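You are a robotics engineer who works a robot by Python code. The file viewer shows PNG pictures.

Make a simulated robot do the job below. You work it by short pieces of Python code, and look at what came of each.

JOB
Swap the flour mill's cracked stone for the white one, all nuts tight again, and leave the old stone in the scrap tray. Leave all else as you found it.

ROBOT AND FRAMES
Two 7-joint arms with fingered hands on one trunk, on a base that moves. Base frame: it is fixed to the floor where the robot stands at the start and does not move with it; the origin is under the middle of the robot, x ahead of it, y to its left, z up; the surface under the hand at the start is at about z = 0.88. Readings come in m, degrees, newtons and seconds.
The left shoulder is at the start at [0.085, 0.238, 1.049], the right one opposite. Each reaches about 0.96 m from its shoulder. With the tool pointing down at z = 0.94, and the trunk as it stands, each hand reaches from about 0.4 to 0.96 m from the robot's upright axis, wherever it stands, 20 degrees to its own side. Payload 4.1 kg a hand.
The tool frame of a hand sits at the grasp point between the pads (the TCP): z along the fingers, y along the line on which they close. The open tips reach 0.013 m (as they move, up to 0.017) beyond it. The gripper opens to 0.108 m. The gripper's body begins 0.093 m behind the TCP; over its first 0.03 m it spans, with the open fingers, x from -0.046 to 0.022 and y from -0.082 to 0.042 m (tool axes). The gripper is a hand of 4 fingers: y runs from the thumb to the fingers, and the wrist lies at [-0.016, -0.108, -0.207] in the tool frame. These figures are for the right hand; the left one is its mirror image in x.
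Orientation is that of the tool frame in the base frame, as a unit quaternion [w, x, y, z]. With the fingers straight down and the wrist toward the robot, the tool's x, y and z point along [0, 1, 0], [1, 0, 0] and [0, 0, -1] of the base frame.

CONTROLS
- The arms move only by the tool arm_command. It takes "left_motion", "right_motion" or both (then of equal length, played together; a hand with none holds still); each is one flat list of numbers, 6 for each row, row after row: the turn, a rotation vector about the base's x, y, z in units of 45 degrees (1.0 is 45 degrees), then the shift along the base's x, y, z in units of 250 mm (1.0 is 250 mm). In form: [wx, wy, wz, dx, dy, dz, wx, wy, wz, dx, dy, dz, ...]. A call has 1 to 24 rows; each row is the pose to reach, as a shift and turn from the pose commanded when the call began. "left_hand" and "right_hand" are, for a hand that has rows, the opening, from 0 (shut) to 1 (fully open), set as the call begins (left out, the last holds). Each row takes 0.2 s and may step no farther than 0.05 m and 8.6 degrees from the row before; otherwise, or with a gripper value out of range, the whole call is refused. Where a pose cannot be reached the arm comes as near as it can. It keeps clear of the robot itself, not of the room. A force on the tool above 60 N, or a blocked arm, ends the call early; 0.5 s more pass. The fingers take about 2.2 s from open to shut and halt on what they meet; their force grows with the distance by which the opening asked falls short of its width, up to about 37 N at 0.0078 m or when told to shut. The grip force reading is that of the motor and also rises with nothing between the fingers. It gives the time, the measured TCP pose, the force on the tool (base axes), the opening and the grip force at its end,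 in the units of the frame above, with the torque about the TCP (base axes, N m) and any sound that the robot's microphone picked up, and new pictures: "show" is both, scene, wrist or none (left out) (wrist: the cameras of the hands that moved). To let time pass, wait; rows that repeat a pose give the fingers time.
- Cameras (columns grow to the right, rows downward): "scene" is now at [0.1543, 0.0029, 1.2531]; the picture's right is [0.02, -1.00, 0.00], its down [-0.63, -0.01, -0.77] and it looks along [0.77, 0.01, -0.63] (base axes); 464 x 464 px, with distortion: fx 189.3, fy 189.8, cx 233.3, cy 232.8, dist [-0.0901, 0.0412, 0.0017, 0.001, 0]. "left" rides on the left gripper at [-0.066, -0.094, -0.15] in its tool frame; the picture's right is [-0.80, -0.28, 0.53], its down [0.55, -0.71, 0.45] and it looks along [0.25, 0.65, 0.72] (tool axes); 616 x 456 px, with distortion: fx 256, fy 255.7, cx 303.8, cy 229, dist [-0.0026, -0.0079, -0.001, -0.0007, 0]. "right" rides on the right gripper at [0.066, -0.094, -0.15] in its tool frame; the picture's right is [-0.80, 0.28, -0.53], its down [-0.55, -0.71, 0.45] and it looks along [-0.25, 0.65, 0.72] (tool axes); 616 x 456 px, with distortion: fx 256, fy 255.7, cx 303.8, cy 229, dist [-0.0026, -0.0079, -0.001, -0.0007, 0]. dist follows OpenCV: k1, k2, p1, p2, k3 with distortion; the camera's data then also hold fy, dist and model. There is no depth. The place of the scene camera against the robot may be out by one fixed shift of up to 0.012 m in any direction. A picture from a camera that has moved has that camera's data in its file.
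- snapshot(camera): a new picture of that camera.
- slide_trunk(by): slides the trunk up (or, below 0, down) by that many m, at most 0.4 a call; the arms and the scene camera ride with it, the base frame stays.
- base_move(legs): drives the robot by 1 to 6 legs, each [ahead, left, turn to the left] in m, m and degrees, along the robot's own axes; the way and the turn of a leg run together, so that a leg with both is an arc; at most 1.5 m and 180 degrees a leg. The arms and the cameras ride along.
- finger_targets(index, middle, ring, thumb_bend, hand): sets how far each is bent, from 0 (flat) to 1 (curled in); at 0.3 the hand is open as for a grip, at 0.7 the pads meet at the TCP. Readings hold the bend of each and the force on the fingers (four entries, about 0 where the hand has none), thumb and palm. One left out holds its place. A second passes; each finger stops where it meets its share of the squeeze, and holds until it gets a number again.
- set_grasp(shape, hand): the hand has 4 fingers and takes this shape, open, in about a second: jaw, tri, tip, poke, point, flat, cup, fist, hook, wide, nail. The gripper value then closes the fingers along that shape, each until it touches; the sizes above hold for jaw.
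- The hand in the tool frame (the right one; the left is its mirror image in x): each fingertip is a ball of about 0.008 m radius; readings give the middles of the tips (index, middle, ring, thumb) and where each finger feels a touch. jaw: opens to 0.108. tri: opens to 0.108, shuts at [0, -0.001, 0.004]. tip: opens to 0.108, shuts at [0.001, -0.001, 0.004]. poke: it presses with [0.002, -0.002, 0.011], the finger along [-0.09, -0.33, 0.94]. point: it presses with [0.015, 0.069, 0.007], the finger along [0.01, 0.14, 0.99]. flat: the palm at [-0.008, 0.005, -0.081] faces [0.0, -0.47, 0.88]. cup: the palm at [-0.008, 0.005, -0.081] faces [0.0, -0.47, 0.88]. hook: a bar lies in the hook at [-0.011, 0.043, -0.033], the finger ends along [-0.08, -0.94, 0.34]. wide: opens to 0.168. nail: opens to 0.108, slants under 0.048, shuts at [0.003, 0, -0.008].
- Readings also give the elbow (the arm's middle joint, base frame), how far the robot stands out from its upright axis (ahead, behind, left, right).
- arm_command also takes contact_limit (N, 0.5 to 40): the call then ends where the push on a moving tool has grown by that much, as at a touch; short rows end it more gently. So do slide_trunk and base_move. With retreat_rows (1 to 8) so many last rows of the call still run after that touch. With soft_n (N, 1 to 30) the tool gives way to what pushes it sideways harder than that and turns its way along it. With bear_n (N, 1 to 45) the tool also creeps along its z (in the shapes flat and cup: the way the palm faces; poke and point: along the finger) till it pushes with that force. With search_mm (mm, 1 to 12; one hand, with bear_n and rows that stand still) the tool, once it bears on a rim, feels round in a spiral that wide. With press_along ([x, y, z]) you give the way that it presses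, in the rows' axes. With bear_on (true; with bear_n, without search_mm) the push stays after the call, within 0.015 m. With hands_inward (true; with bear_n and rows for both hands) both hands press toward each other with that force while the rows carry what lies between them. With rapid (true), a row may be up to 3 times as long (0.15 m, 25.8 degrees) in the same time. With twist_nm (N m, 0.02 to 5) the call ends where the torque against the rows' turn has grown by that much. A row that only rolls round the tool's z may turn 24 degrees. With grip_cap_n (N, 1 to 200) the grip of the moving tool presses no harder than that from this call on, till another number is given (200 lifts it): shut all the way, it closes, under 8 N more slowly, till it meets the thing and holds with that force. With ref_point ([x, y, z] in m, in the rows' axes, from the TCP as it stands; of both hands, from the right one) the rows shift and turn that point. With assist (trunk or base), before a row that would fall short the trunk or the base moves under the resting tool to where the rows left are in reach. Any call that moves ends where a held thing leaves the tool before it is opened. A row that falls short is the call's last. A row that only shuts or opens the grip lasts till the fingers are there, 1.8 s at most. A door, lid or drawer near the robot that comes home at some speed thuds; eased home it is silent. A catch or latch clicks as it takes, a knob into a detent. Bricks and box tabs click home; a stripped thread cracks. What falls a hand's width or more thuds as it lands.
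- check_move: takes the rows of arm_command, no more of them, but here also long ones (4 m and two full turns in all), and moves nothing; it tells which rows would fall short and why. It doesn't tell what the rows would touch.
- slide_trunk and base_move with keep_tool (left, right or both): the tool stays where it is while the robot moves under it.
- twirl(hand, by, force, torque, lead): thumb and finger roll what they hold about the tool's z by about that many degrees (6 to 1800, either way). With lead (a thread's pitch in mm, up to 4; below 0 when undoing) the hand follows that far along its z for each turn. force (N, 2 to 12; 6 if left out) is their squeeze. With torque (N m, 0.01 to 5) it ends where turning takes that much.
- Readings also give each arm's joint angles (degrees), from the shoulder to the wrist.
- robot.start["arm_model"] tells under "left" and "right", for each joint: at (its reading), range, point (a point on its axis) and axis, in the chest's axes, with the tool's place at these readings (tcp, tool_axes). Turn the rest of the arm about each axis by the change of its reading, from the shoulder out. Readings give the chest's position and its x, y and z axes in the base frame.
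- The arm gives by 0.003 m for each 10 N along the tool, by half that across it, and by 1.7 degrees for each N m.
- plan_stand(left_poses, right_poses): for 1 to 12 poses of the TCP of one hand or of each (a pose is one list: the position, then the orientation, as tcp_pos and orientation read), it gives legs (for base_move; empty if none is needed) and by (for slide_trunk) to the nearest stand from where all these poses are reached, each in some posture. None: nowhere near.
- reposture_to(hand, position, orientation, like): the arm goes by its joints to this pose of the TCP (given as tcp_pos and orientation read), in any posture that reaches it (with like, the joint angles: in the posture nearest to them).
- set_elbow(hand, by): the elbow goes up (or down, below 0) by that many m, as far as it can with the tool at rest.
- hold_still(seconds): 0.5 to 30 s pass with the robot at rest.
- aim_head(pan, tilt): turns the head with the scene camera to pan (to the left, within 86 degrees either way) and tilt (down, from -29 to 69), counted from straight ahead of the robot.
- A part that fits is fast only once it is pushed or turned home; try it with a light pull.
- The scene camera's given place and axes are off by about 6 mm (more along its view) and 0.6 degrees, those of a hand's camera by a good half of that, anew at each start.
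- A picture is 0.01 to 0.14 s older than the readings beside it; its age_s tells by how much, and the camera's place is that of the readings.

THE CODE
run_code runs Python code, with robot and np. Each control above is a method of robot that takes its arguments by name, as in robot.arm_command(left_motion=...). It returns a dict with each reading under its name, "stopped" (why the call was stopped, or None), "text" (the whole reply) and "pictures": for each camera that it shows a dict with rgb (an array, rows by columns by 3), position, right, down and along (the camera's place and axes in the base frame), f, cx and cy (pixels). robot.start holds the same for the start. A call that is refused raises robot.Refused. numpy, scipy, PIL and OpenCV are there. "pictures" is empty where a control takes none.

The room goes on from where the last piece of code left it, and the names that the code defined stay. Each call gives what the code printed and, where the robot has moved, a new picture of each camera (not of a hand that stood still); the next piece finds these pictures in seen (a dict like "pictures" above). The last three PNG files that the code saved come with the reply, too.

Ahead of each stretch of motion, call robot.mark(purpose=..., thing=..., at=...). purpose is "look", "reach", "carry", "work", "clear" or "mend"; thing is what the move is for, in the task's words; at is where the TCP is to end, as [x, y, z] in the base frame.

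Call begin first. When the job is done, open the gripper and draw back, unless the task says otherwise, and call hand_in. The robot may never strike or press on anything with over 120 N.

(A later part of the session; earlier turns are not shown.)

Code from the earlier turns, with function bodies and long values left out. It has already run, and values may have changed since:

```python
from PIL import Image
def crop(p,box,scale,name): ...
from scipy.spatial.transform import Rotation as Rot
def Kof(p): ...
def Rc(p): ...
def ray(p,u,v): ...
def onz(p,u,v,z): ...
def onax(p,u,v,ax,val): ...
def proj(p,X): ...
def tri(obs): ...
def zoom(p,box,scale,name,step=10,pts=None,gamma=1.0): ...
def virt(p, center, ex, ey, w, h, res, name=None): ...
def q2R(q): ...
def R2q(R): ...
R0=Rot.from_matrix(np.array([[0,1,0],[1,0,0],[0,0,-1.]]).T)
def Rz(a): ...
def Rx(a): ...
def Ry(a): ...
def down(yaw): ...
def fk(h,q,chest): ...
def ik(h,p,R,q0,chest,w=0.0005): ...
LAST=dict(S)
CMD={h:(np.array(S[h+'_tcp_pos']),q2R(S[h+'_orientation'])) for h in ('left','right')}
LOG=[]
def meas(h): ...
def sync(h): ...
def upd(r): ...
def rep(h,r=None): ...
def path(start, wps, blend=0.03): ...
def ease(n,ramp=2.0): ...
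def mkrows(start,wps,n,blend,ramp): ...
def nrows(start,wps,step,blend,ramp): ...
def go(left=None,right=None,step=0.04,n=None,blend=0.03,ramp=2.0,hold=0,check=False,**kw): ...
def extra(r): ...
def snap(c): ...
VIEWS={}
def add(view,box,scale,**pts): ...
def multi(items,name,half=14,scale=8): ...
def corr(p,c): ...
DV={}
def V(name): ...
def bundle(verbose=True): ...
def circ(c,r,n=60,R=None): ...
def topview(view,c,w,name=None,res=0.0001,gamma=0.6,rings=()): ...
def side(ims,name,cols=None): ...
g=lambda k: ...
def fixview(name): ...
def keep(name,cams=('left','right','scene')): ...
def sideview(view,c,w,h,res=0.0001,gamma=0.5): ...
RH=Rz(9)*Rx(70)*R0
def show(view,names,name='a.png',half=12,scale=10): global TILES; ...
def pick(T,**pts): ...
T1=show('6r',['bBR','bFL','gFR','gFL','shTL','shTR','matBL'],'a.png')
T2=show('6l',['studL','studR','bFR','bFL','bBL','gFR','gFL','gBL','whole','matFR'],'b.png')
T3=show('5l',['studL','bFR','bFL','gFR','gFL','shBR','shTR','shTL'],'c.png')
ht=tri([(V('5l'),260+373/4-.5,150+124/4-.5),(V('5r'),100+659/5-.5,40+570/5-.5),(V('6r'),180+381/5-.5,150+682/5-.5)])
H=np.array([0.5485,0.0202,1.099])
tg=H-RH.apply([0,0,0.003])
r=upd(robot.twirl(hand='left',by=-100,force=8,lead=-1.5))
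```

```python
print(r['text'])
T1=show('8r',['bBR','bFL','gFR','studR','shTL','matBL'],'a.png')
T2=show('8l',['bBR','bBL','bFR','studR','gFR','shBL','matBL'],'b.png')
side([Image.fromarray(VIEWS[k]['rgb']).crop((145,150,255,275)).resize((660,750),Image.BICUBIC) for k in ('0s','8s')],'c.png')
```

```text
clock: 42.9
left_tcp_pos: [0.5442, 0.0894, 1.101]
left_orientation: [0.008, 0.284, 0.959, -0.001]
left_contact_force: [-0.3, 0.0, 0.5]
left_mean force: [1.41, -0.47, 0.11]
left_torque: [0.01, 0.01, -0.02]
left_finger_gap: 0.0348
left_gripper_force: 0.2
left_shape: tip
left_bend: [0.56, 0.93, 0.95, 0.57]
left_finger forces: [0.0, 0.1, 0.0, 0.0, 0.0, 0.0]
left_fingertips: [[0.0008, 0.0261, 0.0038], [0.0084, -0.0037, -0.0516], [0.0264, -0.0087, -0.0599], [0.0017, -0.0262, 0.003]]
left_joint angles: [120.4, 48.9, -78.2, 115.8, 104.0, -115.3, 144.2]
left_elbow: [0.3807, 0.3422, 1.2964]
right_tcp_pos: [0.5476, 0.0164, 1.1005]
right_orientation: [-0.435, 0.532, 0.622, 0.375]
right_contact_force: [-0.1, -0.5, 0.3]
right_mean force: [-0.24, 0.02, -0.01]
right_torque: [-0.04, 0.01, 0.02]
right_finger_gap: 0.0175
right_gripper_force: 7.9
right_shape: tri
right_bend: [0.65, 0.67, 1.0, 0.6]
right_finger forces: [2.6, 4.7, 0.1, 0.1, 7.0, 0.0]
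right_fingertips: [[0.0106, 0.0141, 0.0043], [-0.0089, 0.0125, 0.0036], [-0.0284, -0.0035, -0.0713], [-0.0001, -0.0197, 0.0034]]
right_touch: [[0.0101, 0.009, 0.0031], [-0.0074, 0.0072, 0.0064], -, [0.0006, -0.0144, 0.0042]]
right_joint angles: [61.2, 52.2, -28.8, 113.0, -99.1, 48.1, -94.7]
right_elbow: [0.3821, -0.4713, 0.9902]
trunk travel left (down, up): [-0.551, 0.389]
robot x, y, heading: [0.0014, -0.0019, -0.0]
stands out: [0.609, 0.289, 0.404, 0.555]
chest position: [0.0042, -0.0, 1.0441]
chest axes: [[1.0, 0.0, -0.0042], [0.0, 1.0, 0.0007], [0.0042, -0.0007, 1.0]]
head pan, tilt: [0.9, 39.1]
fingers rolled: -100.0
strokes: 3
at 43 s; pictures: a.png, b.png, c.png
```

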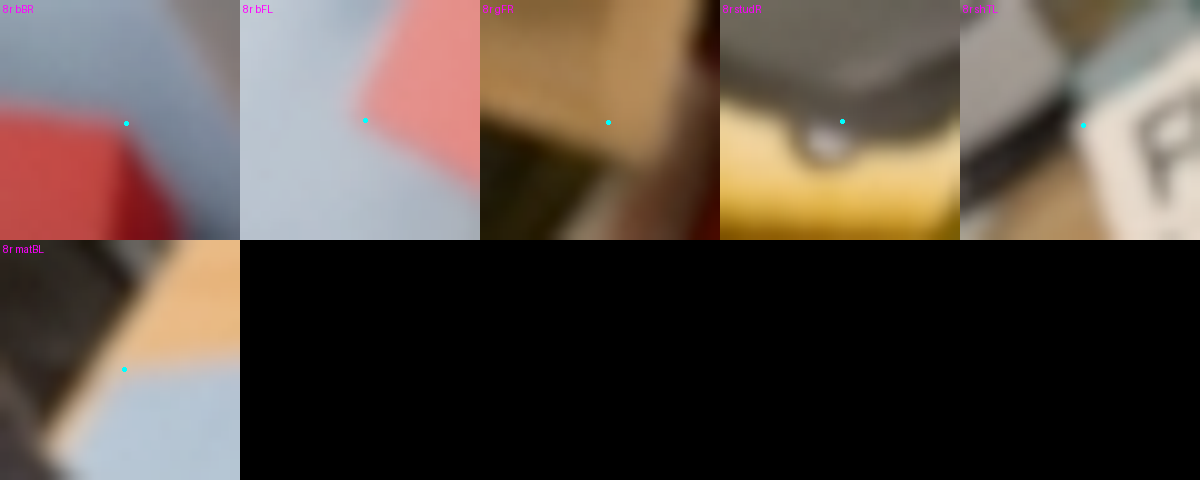

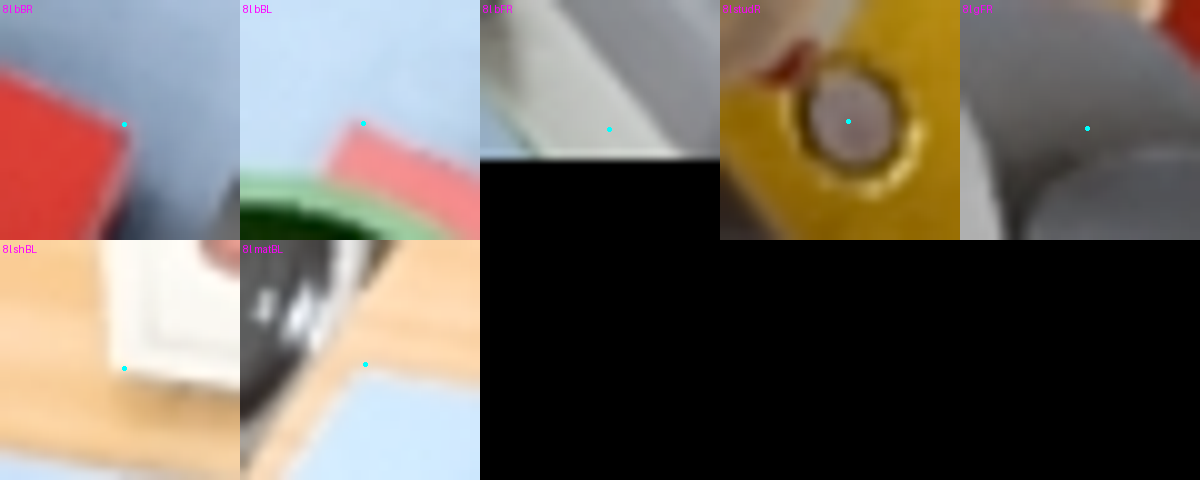

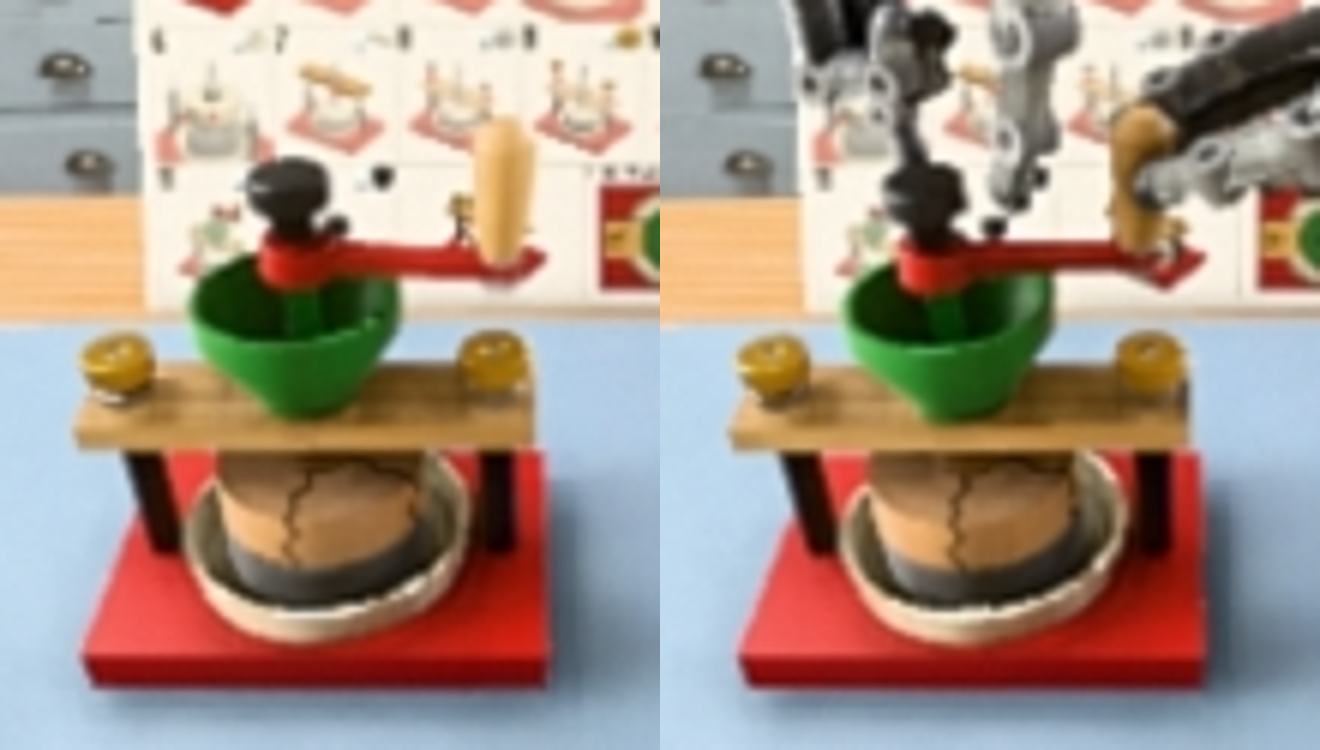

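```python
for r_ in LOG: print(np.round((q2R(r_['left_orientation'])*R0.inv()).as_euler('xyz',degrees=True)[2]),r_['left_joint angles'])
print(robot.check_move(left_motion=[0]*6)['text'])
tp,tR=meas('left');print(tp+tR.apply(LAST['left_fingertips']))
sync('left')
for y in (-100,-130,-160):
    go([([0.533,0.10,1.10],down(20)),([0.533,0.10,1.10],down(-60)),([0.533,0.10,1.10],down(max(y,-120)))],check=True) if y>-140 else None
ch=np.array(LAST['chest position'])
for dz in (0,0.1,0.2):
    q=np.array(LOG[2]['left_joint angles'])
    for y in (20,0,-30,-60,-90,-120,-150):
        q_,e=ik('left',np.array([0.534,0.098,1.098]),down(y),q,ch+[0,0,dz]); print(dz,y,np.round(q_),round(e,2))
```

```text
-40.0 [72.0, 67.7, -15.5, 121.9, 99.6, -99.0, 32.3]
-40.0 [72.0, 67.7, -15.5, 121.9, 99.6, -99.0, 32.3]
-40.0 [84.8, 55.2, -30.4, 123.2, 91.8, -96.9, 46.7]
-40.0 [81.6, 54.9, -31.7, 126.3, 88.7, -95.0, 48.0]
-40.0 [81.3, 55.1, -31.6, 126.4, 88.8, -94.9, 47.7]
-15.0 [87.0, 54.3, -38.7, 129.7, 82.0, -104.4, 74.4]
-15.0 [87.0, 54.3, -38.7, 129.7, 82.0, -104.4, 74.4]
-80.0 [79.3, 53.9, -27.2, 114.3, 109.6, -90.1, 3.6]
-80.0 [79.4, 53.9, -27.2, 114.3, 109.6, -90.1, 3.7]
-80.0 [79.3, 53.9, -27.2, 114.4, 109.6, -90.1, 3.7]
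57.0 [120.4, 48.9, -78.2, 115.8, 104.0, -115.3, 144.2]
every row is in reach
left fingertips at the last pose, as now bent (base frame): [[0.557, 0.112, 1.097], [0.533, 0.092, 1.151], [0.515, 0.099, 1.16], [0.527, 0.069, 1.097]]
[[0.5578 0.1117 1.0973]
 [0.5344 0.0912 1.1524]
 [0.5164 0.0969 1.1604]
 [0.5286 0.0683 1.0979]]
24 rows: every row is in reach
left fingertips at the last pose, as now bent (base frame): [[0.528, 0.075, 1.095], [0.542, 0.103, 1.151], [0.56, 0.104, 1.16], [0.538, 0.126, 1.097]]
24 rows: every row is in reach
left fingertips at the last pose, as now bent (base frame): [[0.519, 0.078, 1.095], [0.542, 0.1, 1.151], [0.559, 0.094, 1.16], [0.547, 0.122, 1.097]]
0 20 [ 100.   53.  -55.  127.   86. -115.  110.] 0.0
0 0 [  90.   52.  -42.  129.   81. -112.   89.] 0.0
0 -30 [ 82.  55. -34. 128.  85. -98.  57.] 0.0
0 -60 [ 77.  53. -26. 120.  97. -93.  25.] 0.0
0 -90 [  76.   45.  -19.  109.  110. -101.   -4.] 0.0
0 -120 [  78.   37.  -15.   97.  120. -115.  -28.] 0.0
0 -150 [  91.   44.  -39.   85.  139. -115.  -63.] 0.0
0.1 20 [  88.   51.  -58.  135.   74. -115.  115.] 0.0
0.1 0 [  77.   50.  -46.  137.   68. -111.   91.] 0.0
0.1 -30 [ 70.  54. -38. 136.  73. -94.  59.] 0.0
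0.1 -60 [ 66.  54. -31. 129.  88. -85.  24.] 0.0
0.1 -90 [ 65.  47. -23. 118. 104. -93.  -8.] 0.0
0.1 -120 [  66.   37.  -18.  106.  114. -110.  -33.] 0.0
0.1 -150 [  76.   39.  -32.   95.  128. -115.  -61.] 0.0
0.2 20 [  75.   47.  -64.  138.   58. -115.  117.] 0.0
0.2 0 [  64.   46.  -53.  140.   50. -109.   90.] 0.0
0.2 -30 [ 58.  52. -45. 139.  57. -90.  58.] 0.0
0.2 -60 [ 56.  54. -38. 132.  76. -77.  22.] 0.0
0.2 -90 [ 55.  48. -31. 122.  96. -84. -13.] 0.0
0.2 -120 [  58.   39.  -26.  110.  108. -102.  -40.] 0.0
0.2 -150 [  64.   35.  -31.  100.  117. -115.  -64.] 0.0
at 43 s; pictures: scene
```

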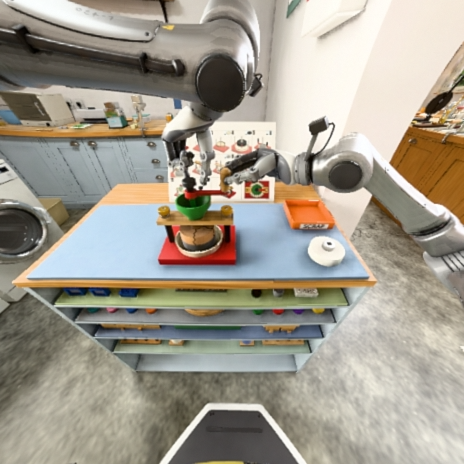

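```python
robot.mark(purpose='mend',thing='knob nut: centre the pinch on it again',at=[0.533,0.100,1.098])
r=go([([0.5335,0.100,1.100],down(35),0.01),([0.5335,0.100,1.099],down(-10))],left_hand=0.44,step=0.045)
robot.mark(purpose='work',thing='knob nut: undo it while the crank is held',at=[0.533,0.100,1.098])
def roll(h,yaw0,yaw1,p=None,dz=0,rate=18,ramp=1.5,hold=0,**kw):
    p0=CMD[h][0]; p1=np.array(p if p is not None else p0,float)+[0,0,dz]
    n=2
    while np.max(np.diff(np.r_[0,ease(n,ramp)]))*abs(yaw1-yaw0)>rate: n+=1
    return go(**{h:[(p1,down(yaw1))]},n=n,ramp=ramp,hold=hold,**kw)
try:
    r=roll('left',-10,-118)
except robot.Refused as e: print(e)
print(LAST['left_joint angles'])
keep('9')
side([sideview(v,[0.535,0.098,1.07],0.09,0.12,res=0.0002) for v in ('9l','9r')]+[topview('9l',[0.535,0.098,1.1],0.05,rings=[0.015])],'a.png')
```

```text
left t 45.5 p [0.5315 0.1005 1.0992] rpy [-0.2 -0.  -9.8] F [-0.1, 0.5, 0.5] T [-0.03, -0.03, 0.0] gap 0.0447 gf 0.0 ff [0.0, 0.0, 0.0, 0.1, 0.0, 0.0] stop None
left t 47.5 p [0.5331 0.1016 1.0994] rpy [   0.2    0.1 -118. ] F [-0.6, 0.7, -1.0] T [0.02, 0.01, 0.03] gap 0.0451 gf 0.0 ff [0.1, 0.0, 0.1, 0.0, 0.1, 0.1] stop None
[96.1, 58.1, -51.7, 97.4, 138.5, -89.6, -44.4]
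at 48 s; pictures: scene, left, a.png
```

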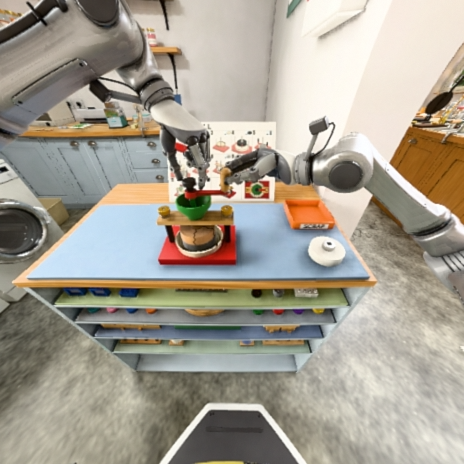

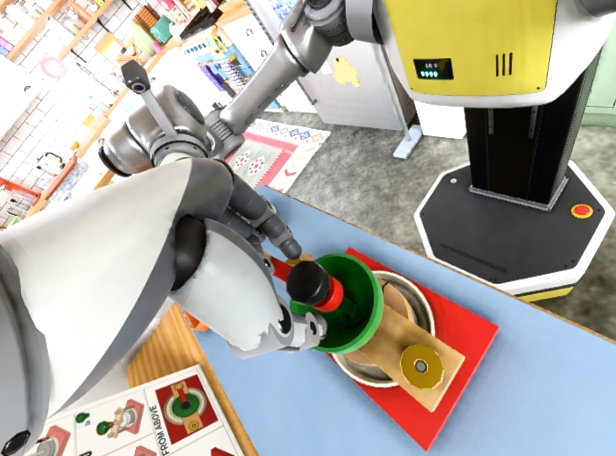

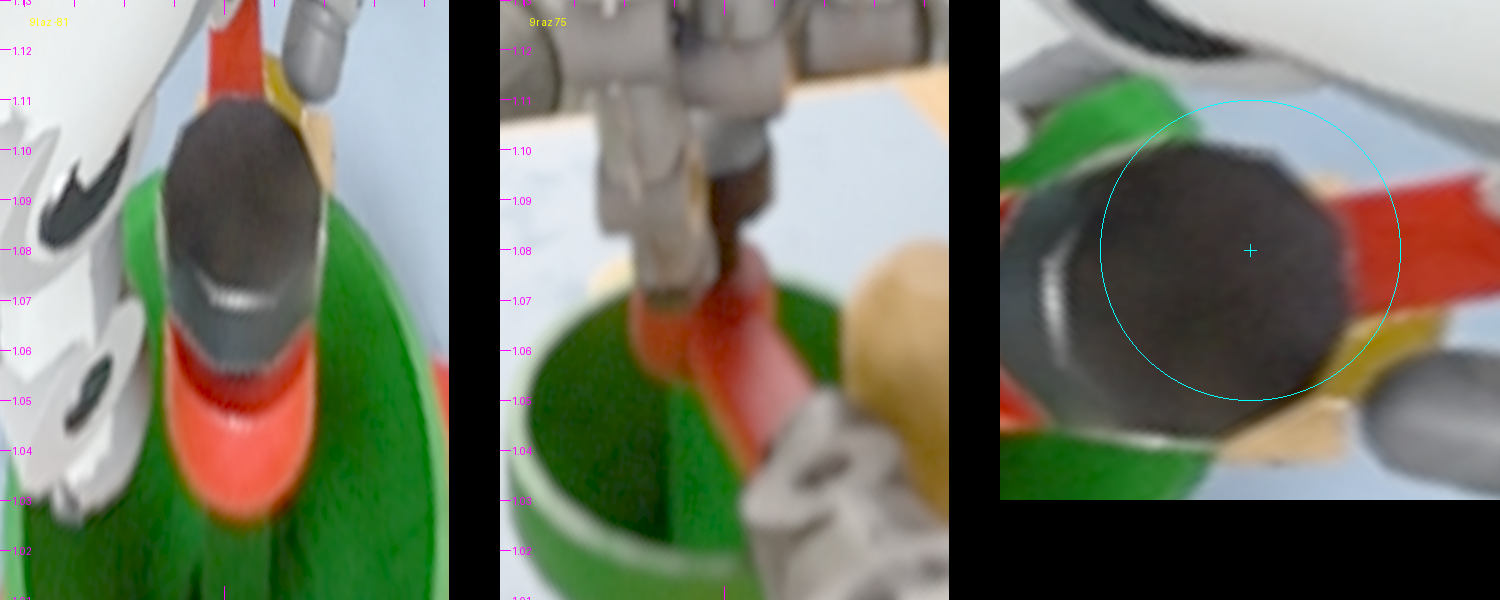

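```python
c=np.array([0.5325,0.1005,1.0975])
r=go([(c,down(-118))],n=1,left_hand=0,grip_cap_n=8); print(r['left_fingertips'])
r=go([(c,down(-118))],n=1) if r['left_gripper_force']<5 else r
keep('10',('left','right'))
r=roll('left',-118,-8,twist_nm=0.4); extra(r); rep('right'); print(r['left_fingertips'],r['left_joint angles'])
keep('11')
side([sideview(v,[0.535,0.098,1.07],0.07,0.12,res=0.0002) for v in ('10l','11l','10r','11r')],'a.png')
```

```text
left t 48.2 p [0.5322 0.0996 1.0971] rpy [  -0.1    0.2 -117.9] F [-0.2, 0.4, 0.2] T [0.0, 0.0, -0.02] gap 0.0325 gf 0.0 ff [0.0, 0.0, 0.1, 0.0, 0.0, 0.0] stop None
[[0.0003, 0.0236, 0.0052], [0.0084, -0.0037, -0.0516], [0.0264, -0.0087, -0.0599], [0.0017, -0.0236, 0.0028]]
left t 48.9 p [0.5324 0.0994 1.097 ] rpy [  -0.1    0.2 -117.9] F [0.3, -1.2, -0.1] T [-0.02, 0.01, 0.01] gap 0.0263 gf 7.9 ff [7.7, 0.1, 0.0, 0.0, 6.9, 0.1] stop None
left t 51.0 p [0.5314 0.1018 1.0972] rpy [-0.2  0.1 -7.9] F [-0.1, 1.6, 0.8] T [0.03, 0.02, 0.0] gap 0.0245 gf 8.8 ff [7.5, 0.0, 0.0, 0.0, 8.1, 0.0] stop None
left joints allow a turn about the tool's z of: [220.0, -140.0]
right t 51.0 p [0.5477 0.0164 1.1008] rpy [70.1 -0.1  8.8] F [1.2, -2.1, 1.4] T [-0.04, 0.0, -0.03] gap 0.0175 gf 7.6 ff [2.7, 5.4, 0.0, 0.0, 7.7, 0.0] stop None
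[[-0.0002, 0.0186, 0.0053], [0.009, -0.0026, -0.0638], [0.0274, -0.004, -0.0704], [0.0017, -0.0228, 0.0036]] [116.4, 68.7, -77.2, 131.4, 89.5, -79.0, 83.3]
at 51 s; pictures: scene, left, a.png
```

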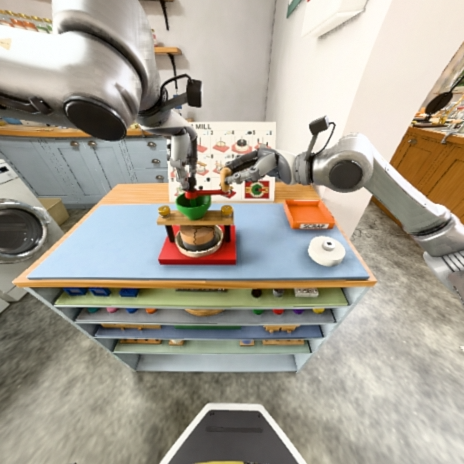

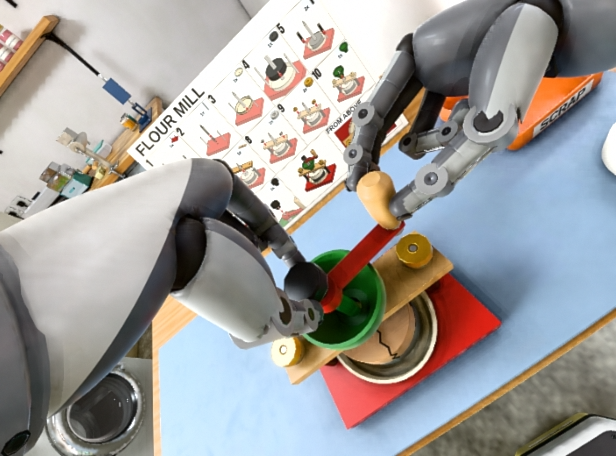

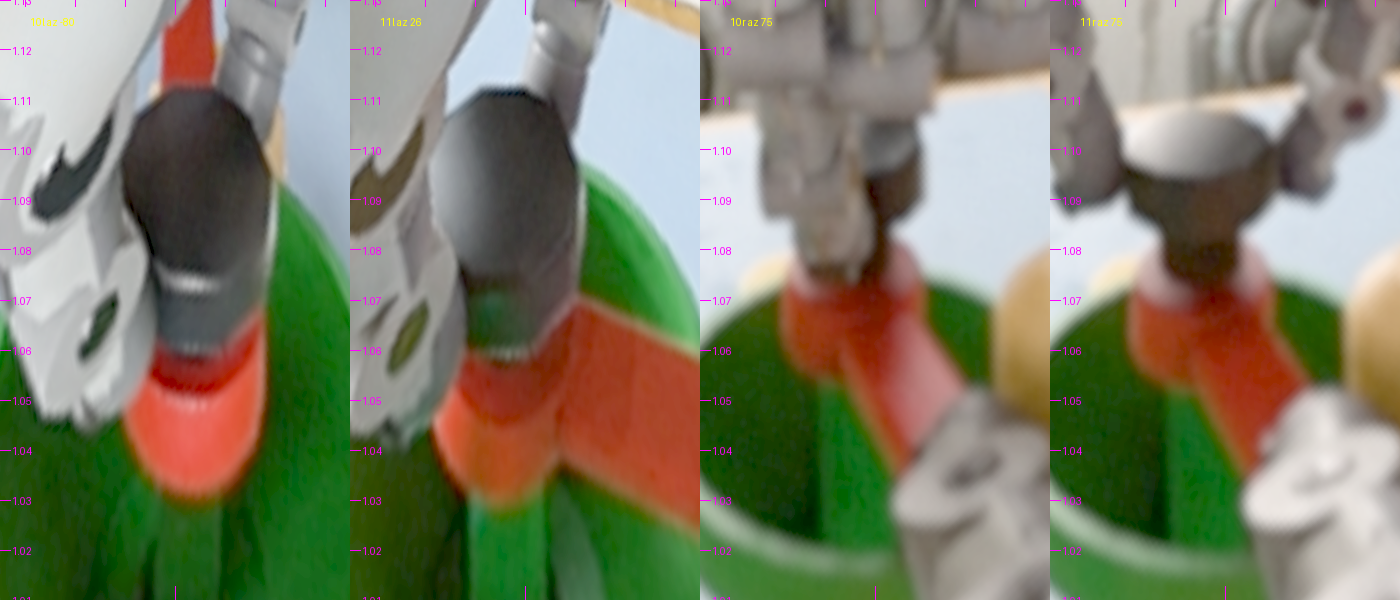

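```python
def rollrows(h,yaw1,p1,lead_rows=0,rate=20,ramp=1.5,hold=0):
    p0,Rs=CMD[h]; yaw0=(Rs*R0.inv()).as_euler('xyz',degrees=True)[2]
    tilt=(down(yaw0)*Rs.inv()).as_rotvec()
    n=1
    while np.max(np.diff(np.r_[0,ease(n,ramp)]))*abs(yaw1-yaw0)>rate: n+=1
    rows=[np.zeros(6)]*lead_rows
    for s in list(ease(n,ramp))+[1]*hold:
        Rr=Rz((yaw1-yaw0)*s)*Rot.from_rotvec(tilt*s)
        rows.append(np.r_[Rr.as_rotvec()/np.radians(45),(np.array(p1)-p0)*s/0.25])
    return [float(x) for x in np.ravel(rows)]
def roll2(h,yaw1,p1,lead_rows=0,rate=20,hold=0,quiet=False,**kw):
    r=upd(robot.arm_command(**{h+'_motion':rollrows(h,yaw1,p1,lead_rows,rate,hold=hold)},**kw))
    if r['stopped']: sync(h)
    else: CMD[h]=(np.array(p1,float),down(yaw1))
    if not quiet: rep(h)
    return r
def shut(h,cap,val=0,**kw):
    r=upd(robot.arm_command(**{h+'_motion':[0.]*6,h+'_hand':val},grip_cap_n=cap,**kw)); rep(h); print('   tips',r[h+'_fingertips']); return r
c=np.array([0.533,0.1005,1.0978])
roll2('left',-130,c,lead_rows=1,left_hand=0.38)
shut('left',8)
r=roll2('left',15,c+[0,0,0.002],hold=2); extra(r); rep('right'); print(r['left_fingertips'],r['left_joint angles'],r.get('left_mean force'),r.get('right_mean force'))
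keep('12')
side([sideview(v,[0.535,0.098,1.07],0.07,0.12,res=0.0002) for v in ('11l','12l','11r','12r')],'a.png')
```

```text
left t 54.1 p [0.531  0.1013 1.0974] rpy [  -0.1   -0.1 -130. ] F [-0.4, -0.4, 0.0] T [-0.02, 0.01, -0.02] gap 0.0399 gf 0.0 ff [0.2, 0.0, 0.1, 0.0, 0.0, 0.0] stop None
left t 55.6 p [0.5314 0.101  1.0974] rpy [  -0.2   -0.2 -130. ] F [0.3, -1.4, -0.8] T [-0.03, 0.03, -0.02] gap 0.0262 gf 8.5 ff [7.6, 0.1, 0.0, 0.0, 6.3, 0.0] stop None
   tips [[0.0003, 0.0195, 0.0055], [0.0095, -0.0038, -0.0575], [0.0281, -0.0067, -0.0656], [0.0011, -0.0216, 0.0024]]
left t 58.3 p [0.5325 0.1026 1.0991] rpy [ 0.1  0.1 15.2] F [-0.9, 2.5, -3.2] T [0.0, -0.03, -0.05] gap 0.0249 gf 7.7 ff [6.8, 0.0, 0.0, 0.1, 7.2, 0.0] stop None
left joints allow a turn about the tool's z of: [250.0, -120.0]
right t 58.3 p [0.5474 0.0145 1.1005] rpy [70.1 -0.1  8.8] F [1.7, -2.8, 0.3] T [-0.05, 0.0, -0.04] gap 0.017 gf 7.9 ff [3.2, 5.6, 0.1, 0.0, 7.8, 0.0] stop None
[[0.0001, 0.0203, 0.0042], [0.0099, -0.003, -0.0635], [0.0271, -0.0038, -0.0706], [0.0011, -0.0216, 0.0024]] [122.9, 62.8, -82.8, 129.6, 92.2, -90.5, 106.3] [-0.45, 2.39, -3.37] [1.12, -3.07, 0.3]
at 58 s; pictures: scene, left, a.png
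```

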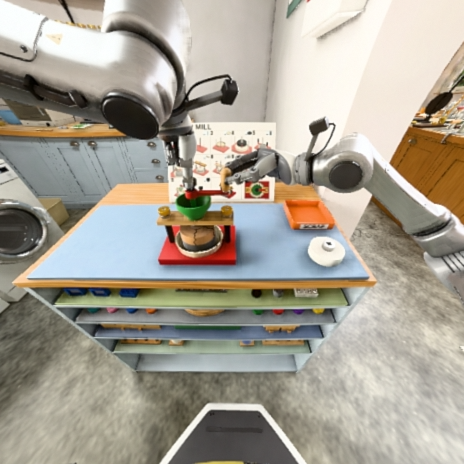

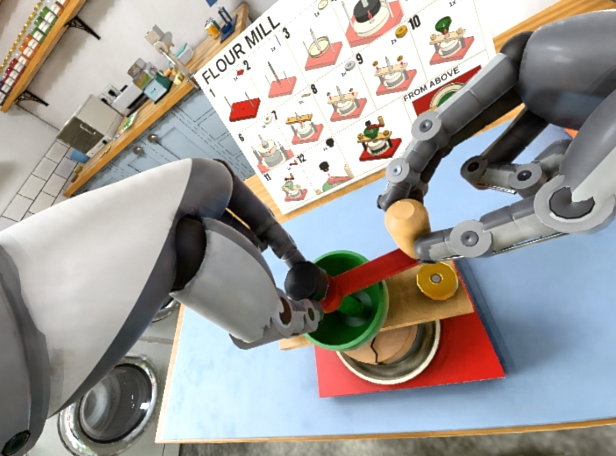

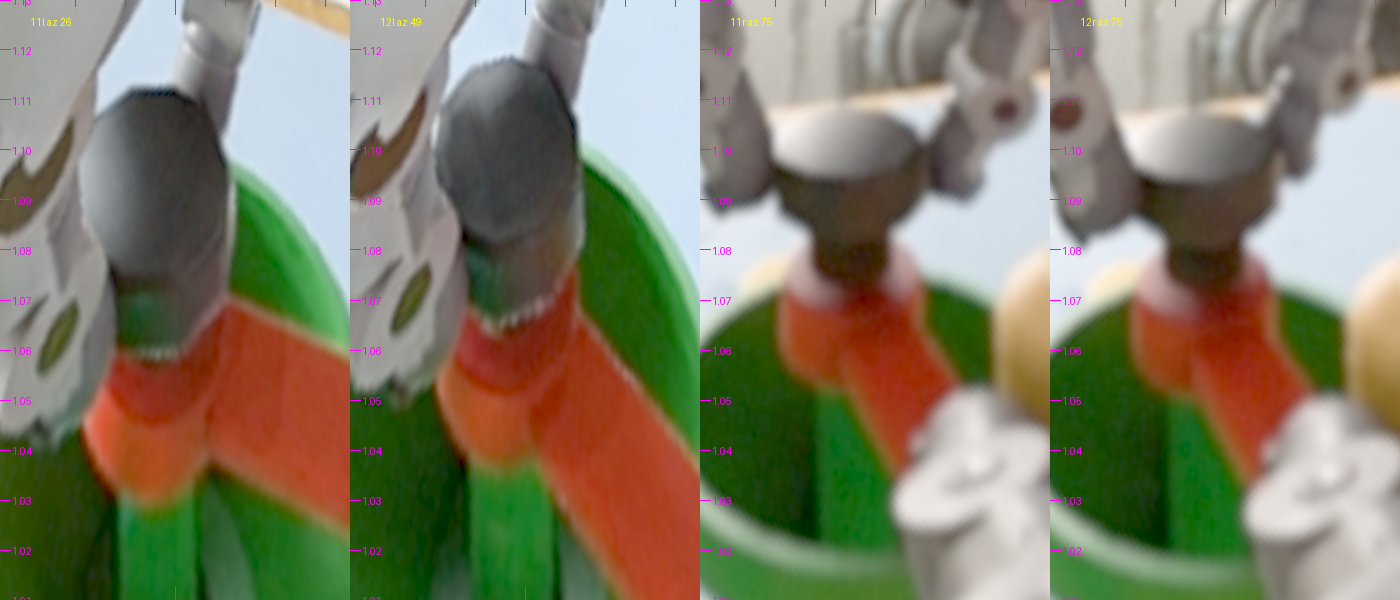

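```python
TOT={'knob':355}
def undo(h,name,c,y0,y1,nmax,opening,dzs=0.0004,pull=0.002,cap=8):
    for i in range(nmax):
        roll2(h,y0,c,lead_rows=1,left_hand=opening,quiet=True) if h=='left' else roll2(h,y0,c,lead_rows=1,right_hand=opening,quiet=True)
        r0=shut(h,cap)
        r=roll2(h,y1,c+[0,0,pull],hold=2); TOT[name]+=y1-y0
        F=r[h+'_mean force']; print('  total',TOT[name],'mean',F,r[h+'_joint angles']); 
        if 'sound' in r['text']: extra(r)
        c=c+[0,0,dzs]
        if r['stopped'] or F[2]>-1.3: return c,True
    return c,False
c=np.array([0.533,0.1005,1.0982])
c,free=undo('left','knob',c,-130,15,3,0.38)
print(c,free)
keep('13')
side([sideview(v,[0.535,0.098,1.07],0.07,0.12,res=0.0002) for v in ('12l','13l','12r','13r')],'a.png')
```

```text
left t 63.7 p [0.5316 0.1    1.0984] rpy [  -0.2   -0.1 -129.8] F [0.3, -2.0, -0.2] T [-0.02, 0.01, 0.0] gap 0.0239 gf 8.4 ff [8.2, 0.1, 0.0, 0.0, 6.6, 0.0] stop None
   tips [[-0.0002, 0.0203, 0.0047], [0.0093, -0.0038, -0.0567], [0.0267, -0.0064, -0.0657], [0.0011, -0.0211, 0.0031]]
left t 66.4 p [0.5328 0.1027 1.0992] rpy [ 0.1  0.1 14.7] F [0.0, 2.7, -1.8] T [0.02, 0.0, -0.01] gap 0.0235 gf 8.1 ff [7.3, 0.1, 0.1, 0.0, 7.5, 0.0] stop None
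  total 500 mean [-0.44, 2.25, -2.13] [123.6, 63.0, -83.6, 129.6, 92.4, -89.6, 105.7]
left t 71.3 p [0.5316 0.1009 1.0981] rpy [  -0.3    0.  -129.6] F [0.4, -0.6, 1.1] T [-0.02, -0.03, 0.01] gap 0.0269 gf 4.1 ff [3.0, 0.0, 0.0, 0.0, 3.5, 0.0] stop None
   tips [[0.0004, 0.0223, 0.0045], [0.009, -0.0042, -0.056], [0.0273, -0.0072, -0.0636], [0.0022, -0.0202, 0.0026]]
left t 74.0 p [0.5328 0.1032 1.0987] rpy [ 0.   0.  14.8] F [-2.3, 2.2, 0.2] T [-0.02, 0.0, -0.03] gap 0.0261 gf 8.0 ff [6.7, 0.0, 0.1, 0.1, 7.5, 0.0] stop None
  total 645 mean [-1.35, 2.42, -0.43] [125.4, 63.1, -85.9, 129.6, 92.6, -88.0, 105.8]
[0.533  0.1005 1.099 ] True
at 74 s; pictures: scene, a.png
```

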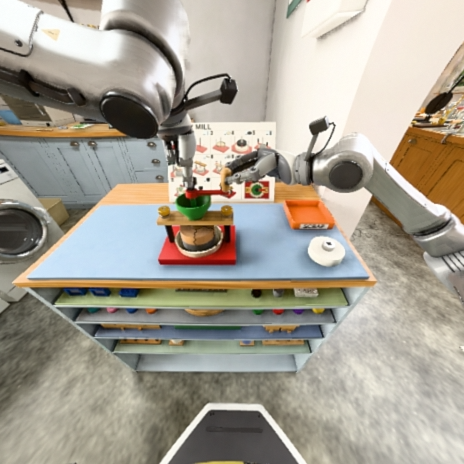

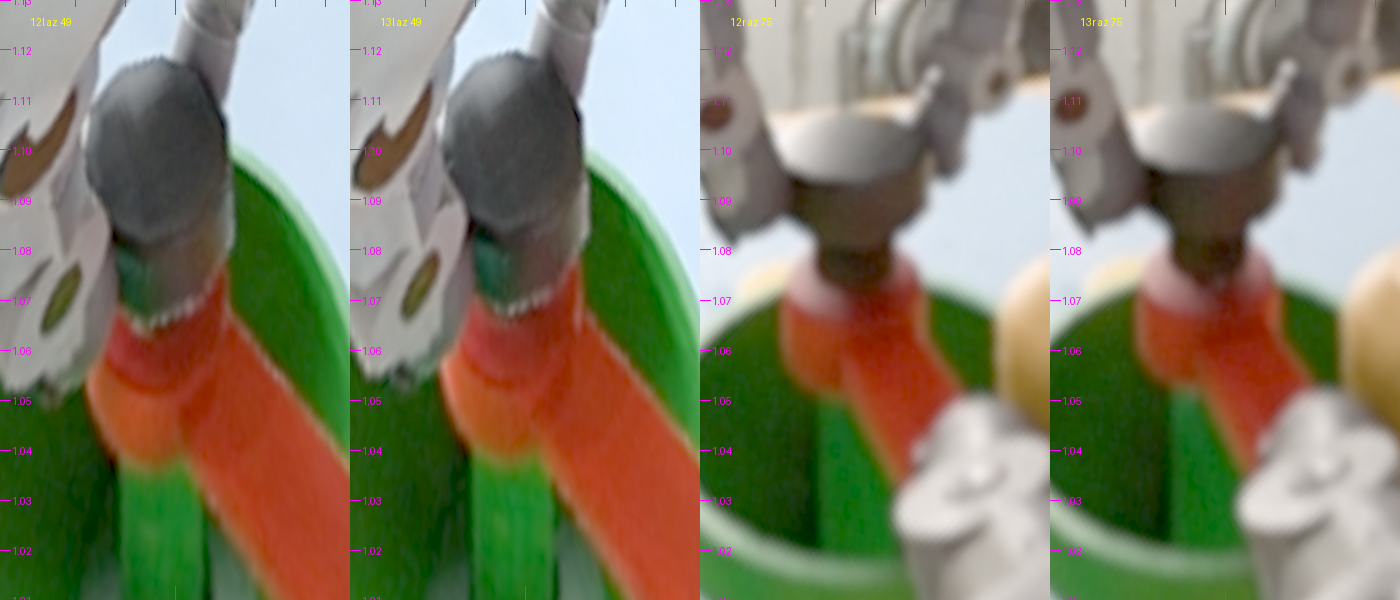

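```python
p=CMD['left'][0]
r=go([(p+[0,-0.001,0.005],down(15))],n=2,hold=2,contact_limit=3.5); extra(r); print(r.get('left_mean force'),r['left_fingertips'])
keep('14')
side([sideview(v,[0.535,0.098,1.07],0.07,0.12,res=0.0002) for v in ('13l','14l','13r','14r')],'a.png')
```

```text
left t 75.0 p [0.533  0.1031 1.099 ] rpy [ 0.   0.  14.8] F [-0.6, 1.2, -0.1] T [0.0, -0.01, 0.02] gap 0.0256 gf 7.7 ff [6.4, 0.0, 0.0, 0.0, 7.4, 0.1] stop stopped in row 2 (left hand): the force on the tool changed by as much as was asked; the commanded pose now lies on the row's line, as far along as the tool got
left joints allow a turn about the tool's z of: [250.0, -120.0]
stopped in row 2 (left hand): the force on the tool changed by as much as was asked; the commanded pose now lies on the row's line, as far along as the tool got
None [[-0.0013, 0.0208, 0.0037], [0.0091, -0.0028, -0.0627], [0.028, -0.005, -0.071], [0.0022, -0.0202, 0.0026]]
at 75 s; pictures: scene, a.png
```

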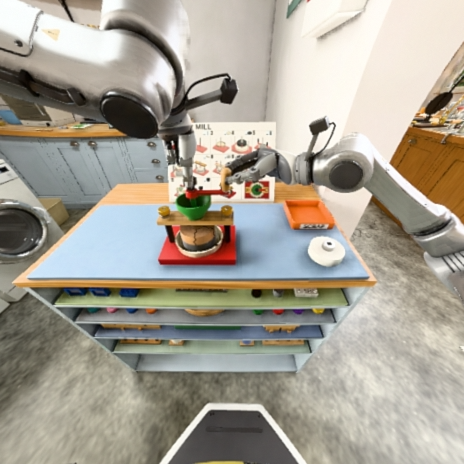

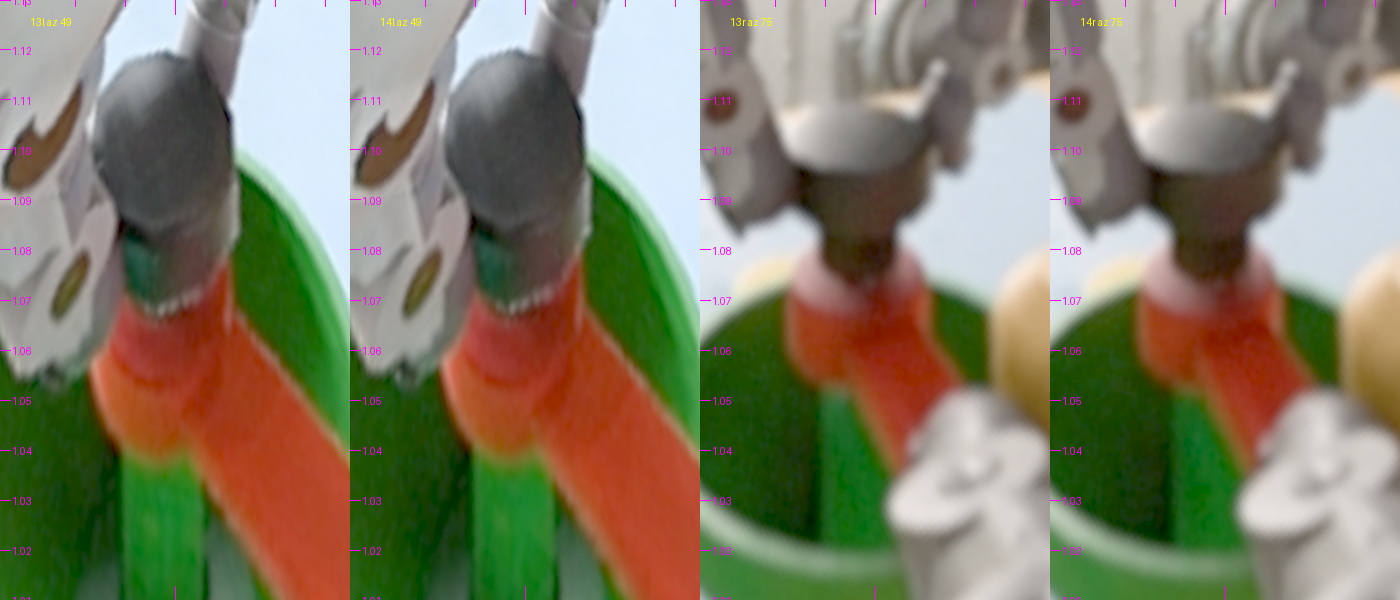

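```python
c=np.array([0.533,0.1025,1.0995])
c,free=undo('left','knob',c,-130,15,4,0.36,dzs=0.001,pull=0.0032)
print(c,free)
keep('15')
side([sideview(v,[0.535,0.098,1.07],0.07,0.12,res=0.0002) for v in ('14l','15l','14r','15r')],'a.png')
```

```text
left t 79.6 p [0.5324 0.1009 1.1003] rpy [  -0.4   -0.  -129.5] F [-0.6, 0.1, 0.3] T [0.0, 0.02, 0.0] gap 0.0257 gf 8.1 ff [7.5, 0.0, 0.1, 0.0, 6.9, 0.0] stop None
   tips [[0.0003, 0.0218, 0.0055], [0.0093, -0.0039, -0.056], [0.0266, -0.0088, -0.0656], [0.001, -0.0207, 0.0026]]
left t 82.3 p [0.5324 0.1014 1.1013] rpy [ 0.1  0.1 15.3] F [-0.2, 1.7, -4.1] T [0.01, 0.02, -0.02] gap 0.0251 gf 8.3 ff [6.7, 0.1, 0.1, 0.0, 6.9, 0.1] stop None
  total 790 mean [-0.18, 1.94, -3.34] [127.2, 62.8, -87.4, 129.1, 93.5, -87.3, 105.9]
left t 87.4 p [0.5325 0.1012 1.1012] rpy [  -0.2   -0.2 -129.5] F [-0.2, -1.0, 0.1] T [0.03, 0.01, 0.01] gap 0.0267 gf 7.9 ff [6.9, 0.0, 0.0, 0.0, 6.2, 0.0] stop None
   tips [[0.0003, 0.0203, 0.0038], [0.0095, -0.0048, -0.0549], [0.0272, -0.0064, -0.065], [0.0013, -0.022, 0.0034]]
left t 90.1 p [0.5335 0.102  1.1029] rpy [-0.3 -0.2 15.1] F [-0.6, 1.6, -2.7] T [0.02, -0.02, -0.02] gap 0.0264 gf 7.6 ff [6.2, 0.1, 0.1, 0.0, 6.7, 0.0] stop None
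  total 935 mean [-0.61, 1.95, -2.52] [127.8, 63.1, -88.1, 129.1, 93.4, -86.8, 105.8]
left t 95.0 p [0.5323 0.1015 1.1016] rpy [   0.     0.  -129.8] F [-0.6, -1.4, -0.3] T [0.0, 0.0, -0.04] gap 0.0266 gf 8.1 ff [8.8, 0.0, 0.0, 0.0, 7.7, 0.0] stop None
   tips [[0.0004, 0.0198, 0.0029], [0.008, -0.004, -0.0576], [0.0271, -0.0082, -0.065], [0.001, -0.0216, 0.0033]]
left t 97.7 p [0.5309 0.1002 1.1042] rpy [-0.  -0.2 15.1] F [-0.8, 2.4, -1.1] T [-0.02, -0.01, 0.0] gap 0.0262 gf 8.2 ff [6.9, 0.0, 0.0, 0.1, 6.9, 0.0] stop None
  total 1080 mean [-0.55, 2.92, -1.41] [129.9, 62.9, -90.6, 129.1, 94.1, -85.1, 105.6]
left t 102.5 p [0.5315 0.101  1.1037] rpy [   0.     0.3 -129.7] F [0.0, -0.1, -0.6] T [0.02, 0.02, 0.01] gap 0.0254 gf 8.0 ff [7.5, 0.1, 0.0, 0.1, 7.2, 0.0] stop None
   tips [[-0.0007, 0.021, 0.0049], [0.0083, -0.004, -0.0562], [0.027, -0.007, -0.064], [0.0012, -0.0224, 0.0034]]
left t 105.2 p [0.5317 0.1011 1.1063] rpy [-0.2  0.  15. ] F [-0.6, 1.7, 0.1] T [0.01, -0.02, -0.02] gap 0.0248 gf 8.1 ff [7.3, 0.1, 0.0, 0.1, 7.8, 0.1] stop None
  total 1225 mean [-0.74, 1.33, -0.21] [131.0, 63.0, -91.8, 128.7, 94.5, -84.2, 105.1]
[0.533  0.1025 1.1035] True
at 105 s; pictures: scene, left, a.png
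```

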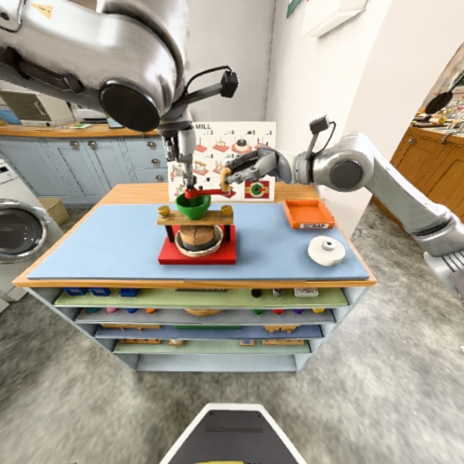

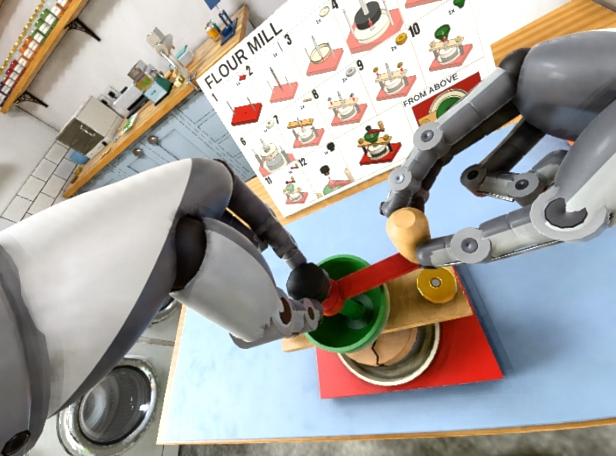

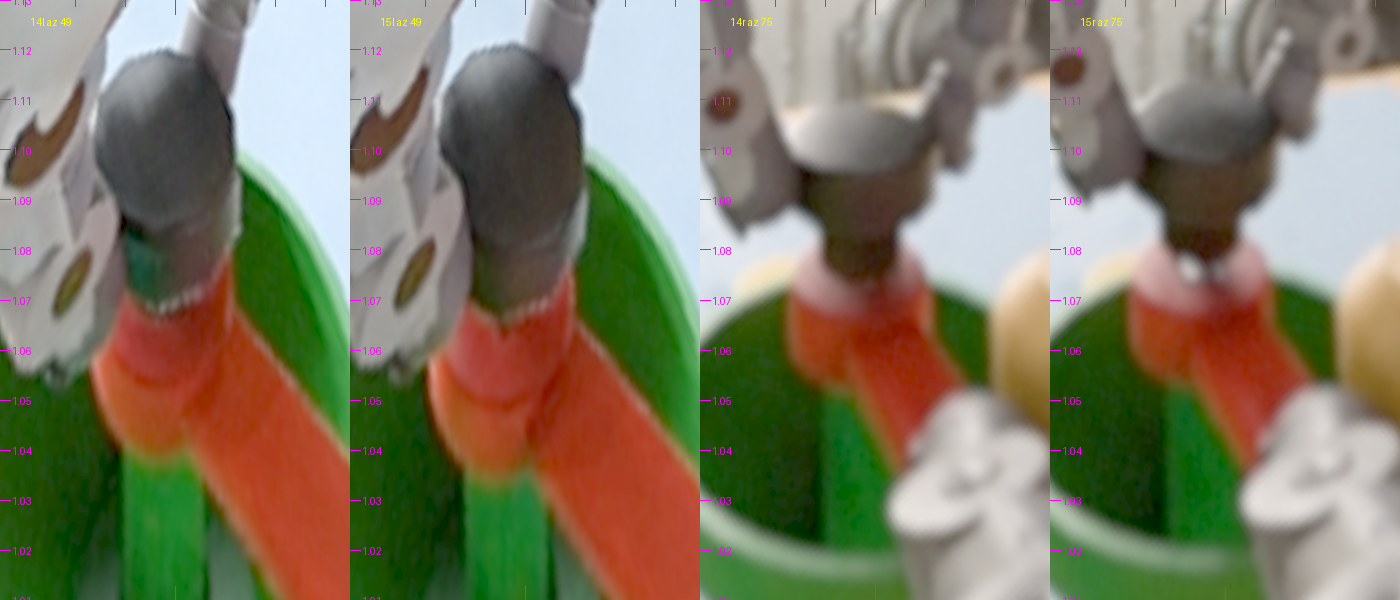

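```python
robot.mark(purpose='carry',thing='knob nut: off the spindle and onto the mat',at=[0.50,0.27,0.917])
p=CMD['left'][0]
r=go([(p+[0,0,0.022],down(15))],n=4,contact_limit=4); print(r['left_fingertips'])
keep('16')
side([sideview(v,[0.532,0.101,1.09],0.07,0.12,res=0.0002) for v in ('15l','16l','15r','16r')],'a.png')
```

```text
left t 106.8 p [0.5324 0.0998 1.1281] rpy [-0.3  0.  15. ] F [0.7, 0.5, 0.6] T [-0.02, 0.02, -0.01] gap 0.0248 gf 8.2 ff [7.5, 0.0, 0.0, 0.0, 7.5, 0.1] stop None
[[-0.0019, 0.0178, 0.0055], [0.009, -0.0029, -0.0629], [0.0271, -0.0039, -0.0709], [0.0012, -0.0224, 0.0034]]
at 107 s; pictures: scene, left, a.png
```

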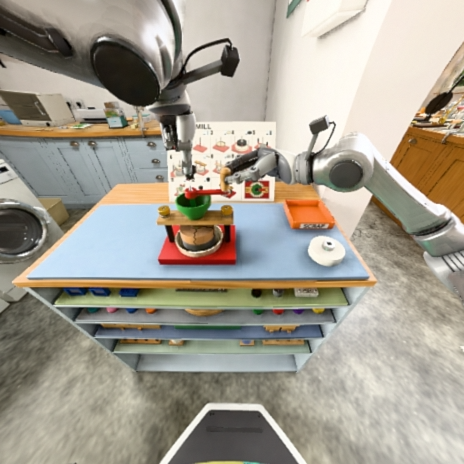

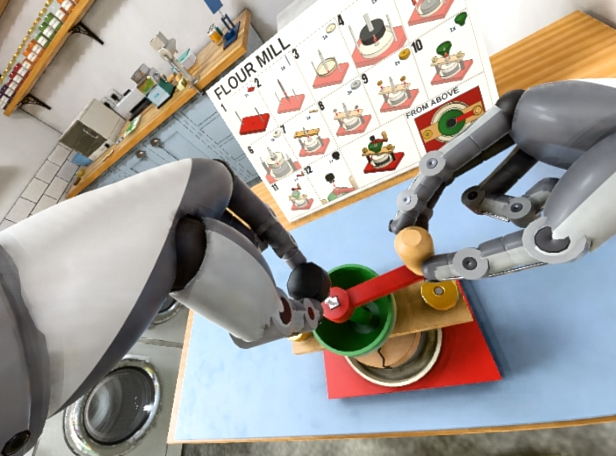

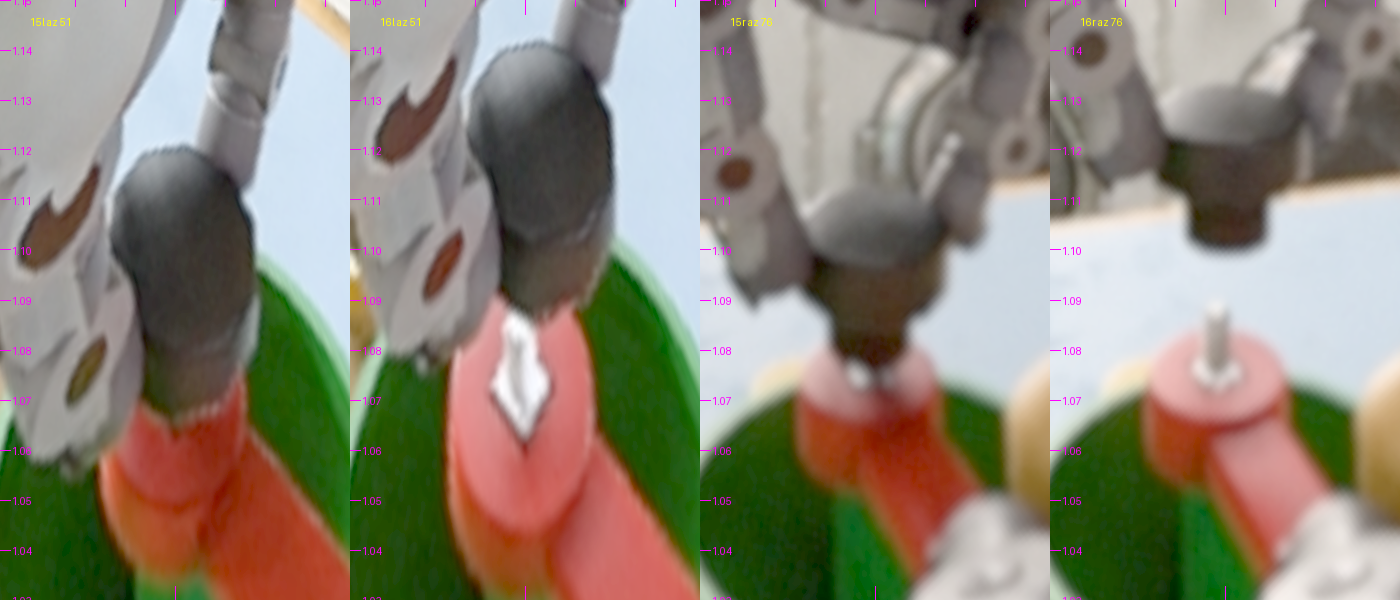

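```python
PK=np.array([0.52,0.37,0.919])
robot.mark(purpose='carry',thing='knob nut: onto the mat',at=[float(x) for x in PK])
Lw=[([0.53,0.16,1.135],down(5)),([0.52,0.34,1.06],down(-30),0.06),(PK+[0,0,0.012],down(-40))]
r=go(Lw,step=0.042); print(r['left_joint angles'],r['left_fingertips'])
keep('17',('left','right'))
r=go([(PK+[0,0,-0.008],down(-40))],n=6,ramp=1,contact_limit=2.0); print(r['left_fingertips'])
keep('18')
side([sideview(v,[0.52,0.37,0.915],0.08,0.1,res=0.0002) for v in ('17l','18l','18s')],'a.png')
```

```text
left t 110.4 p [0.5188 0.3684 0.9301] rpy [ -0.3  -0.  -39.7] F [0.4, -0.2, 0.6] T [0.0, -0.01, 0.01] gap 0.0248 gf 7.3 ff [7.4, 0.0, 0.0, 0.0, 7.4, 0.0] stop None
[97.9, 105.5, -94.6, 130.7, 103.6, -43.7, 2.7] [[-0.0019, 0.0178, 0.0055], [0.009, -0.0029, -0.0629], [0.0271, -0.0039, -0.0709], [0.0012, -0.0224, 0.0034]]
left t 112.1 p [0.5178 0.3672 0.9181] rpy [ -0.3  -0.  -39.7] F [-0.1, 0.3, 0.5] T [-0.02, -0.04, -0.01] gap 0.0244 gf 8.1 ff [7.9, 0.0, 0.0, 0.0, 7.7, 0.0] stop stopped in row 6 (left hand): the force on the tool changed by as much as was asked; the commanded pose now lies on the row's line, as far along as the tool got
[[-0.0019, 0.0178, 0.0055], [0.009, -0.0029, -0.0629], [0.0271, -0.0039, -0.0709], [0.0012, -0.0224, 0.0034]]
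at 112 s; pictures: scene, left, a.png
```

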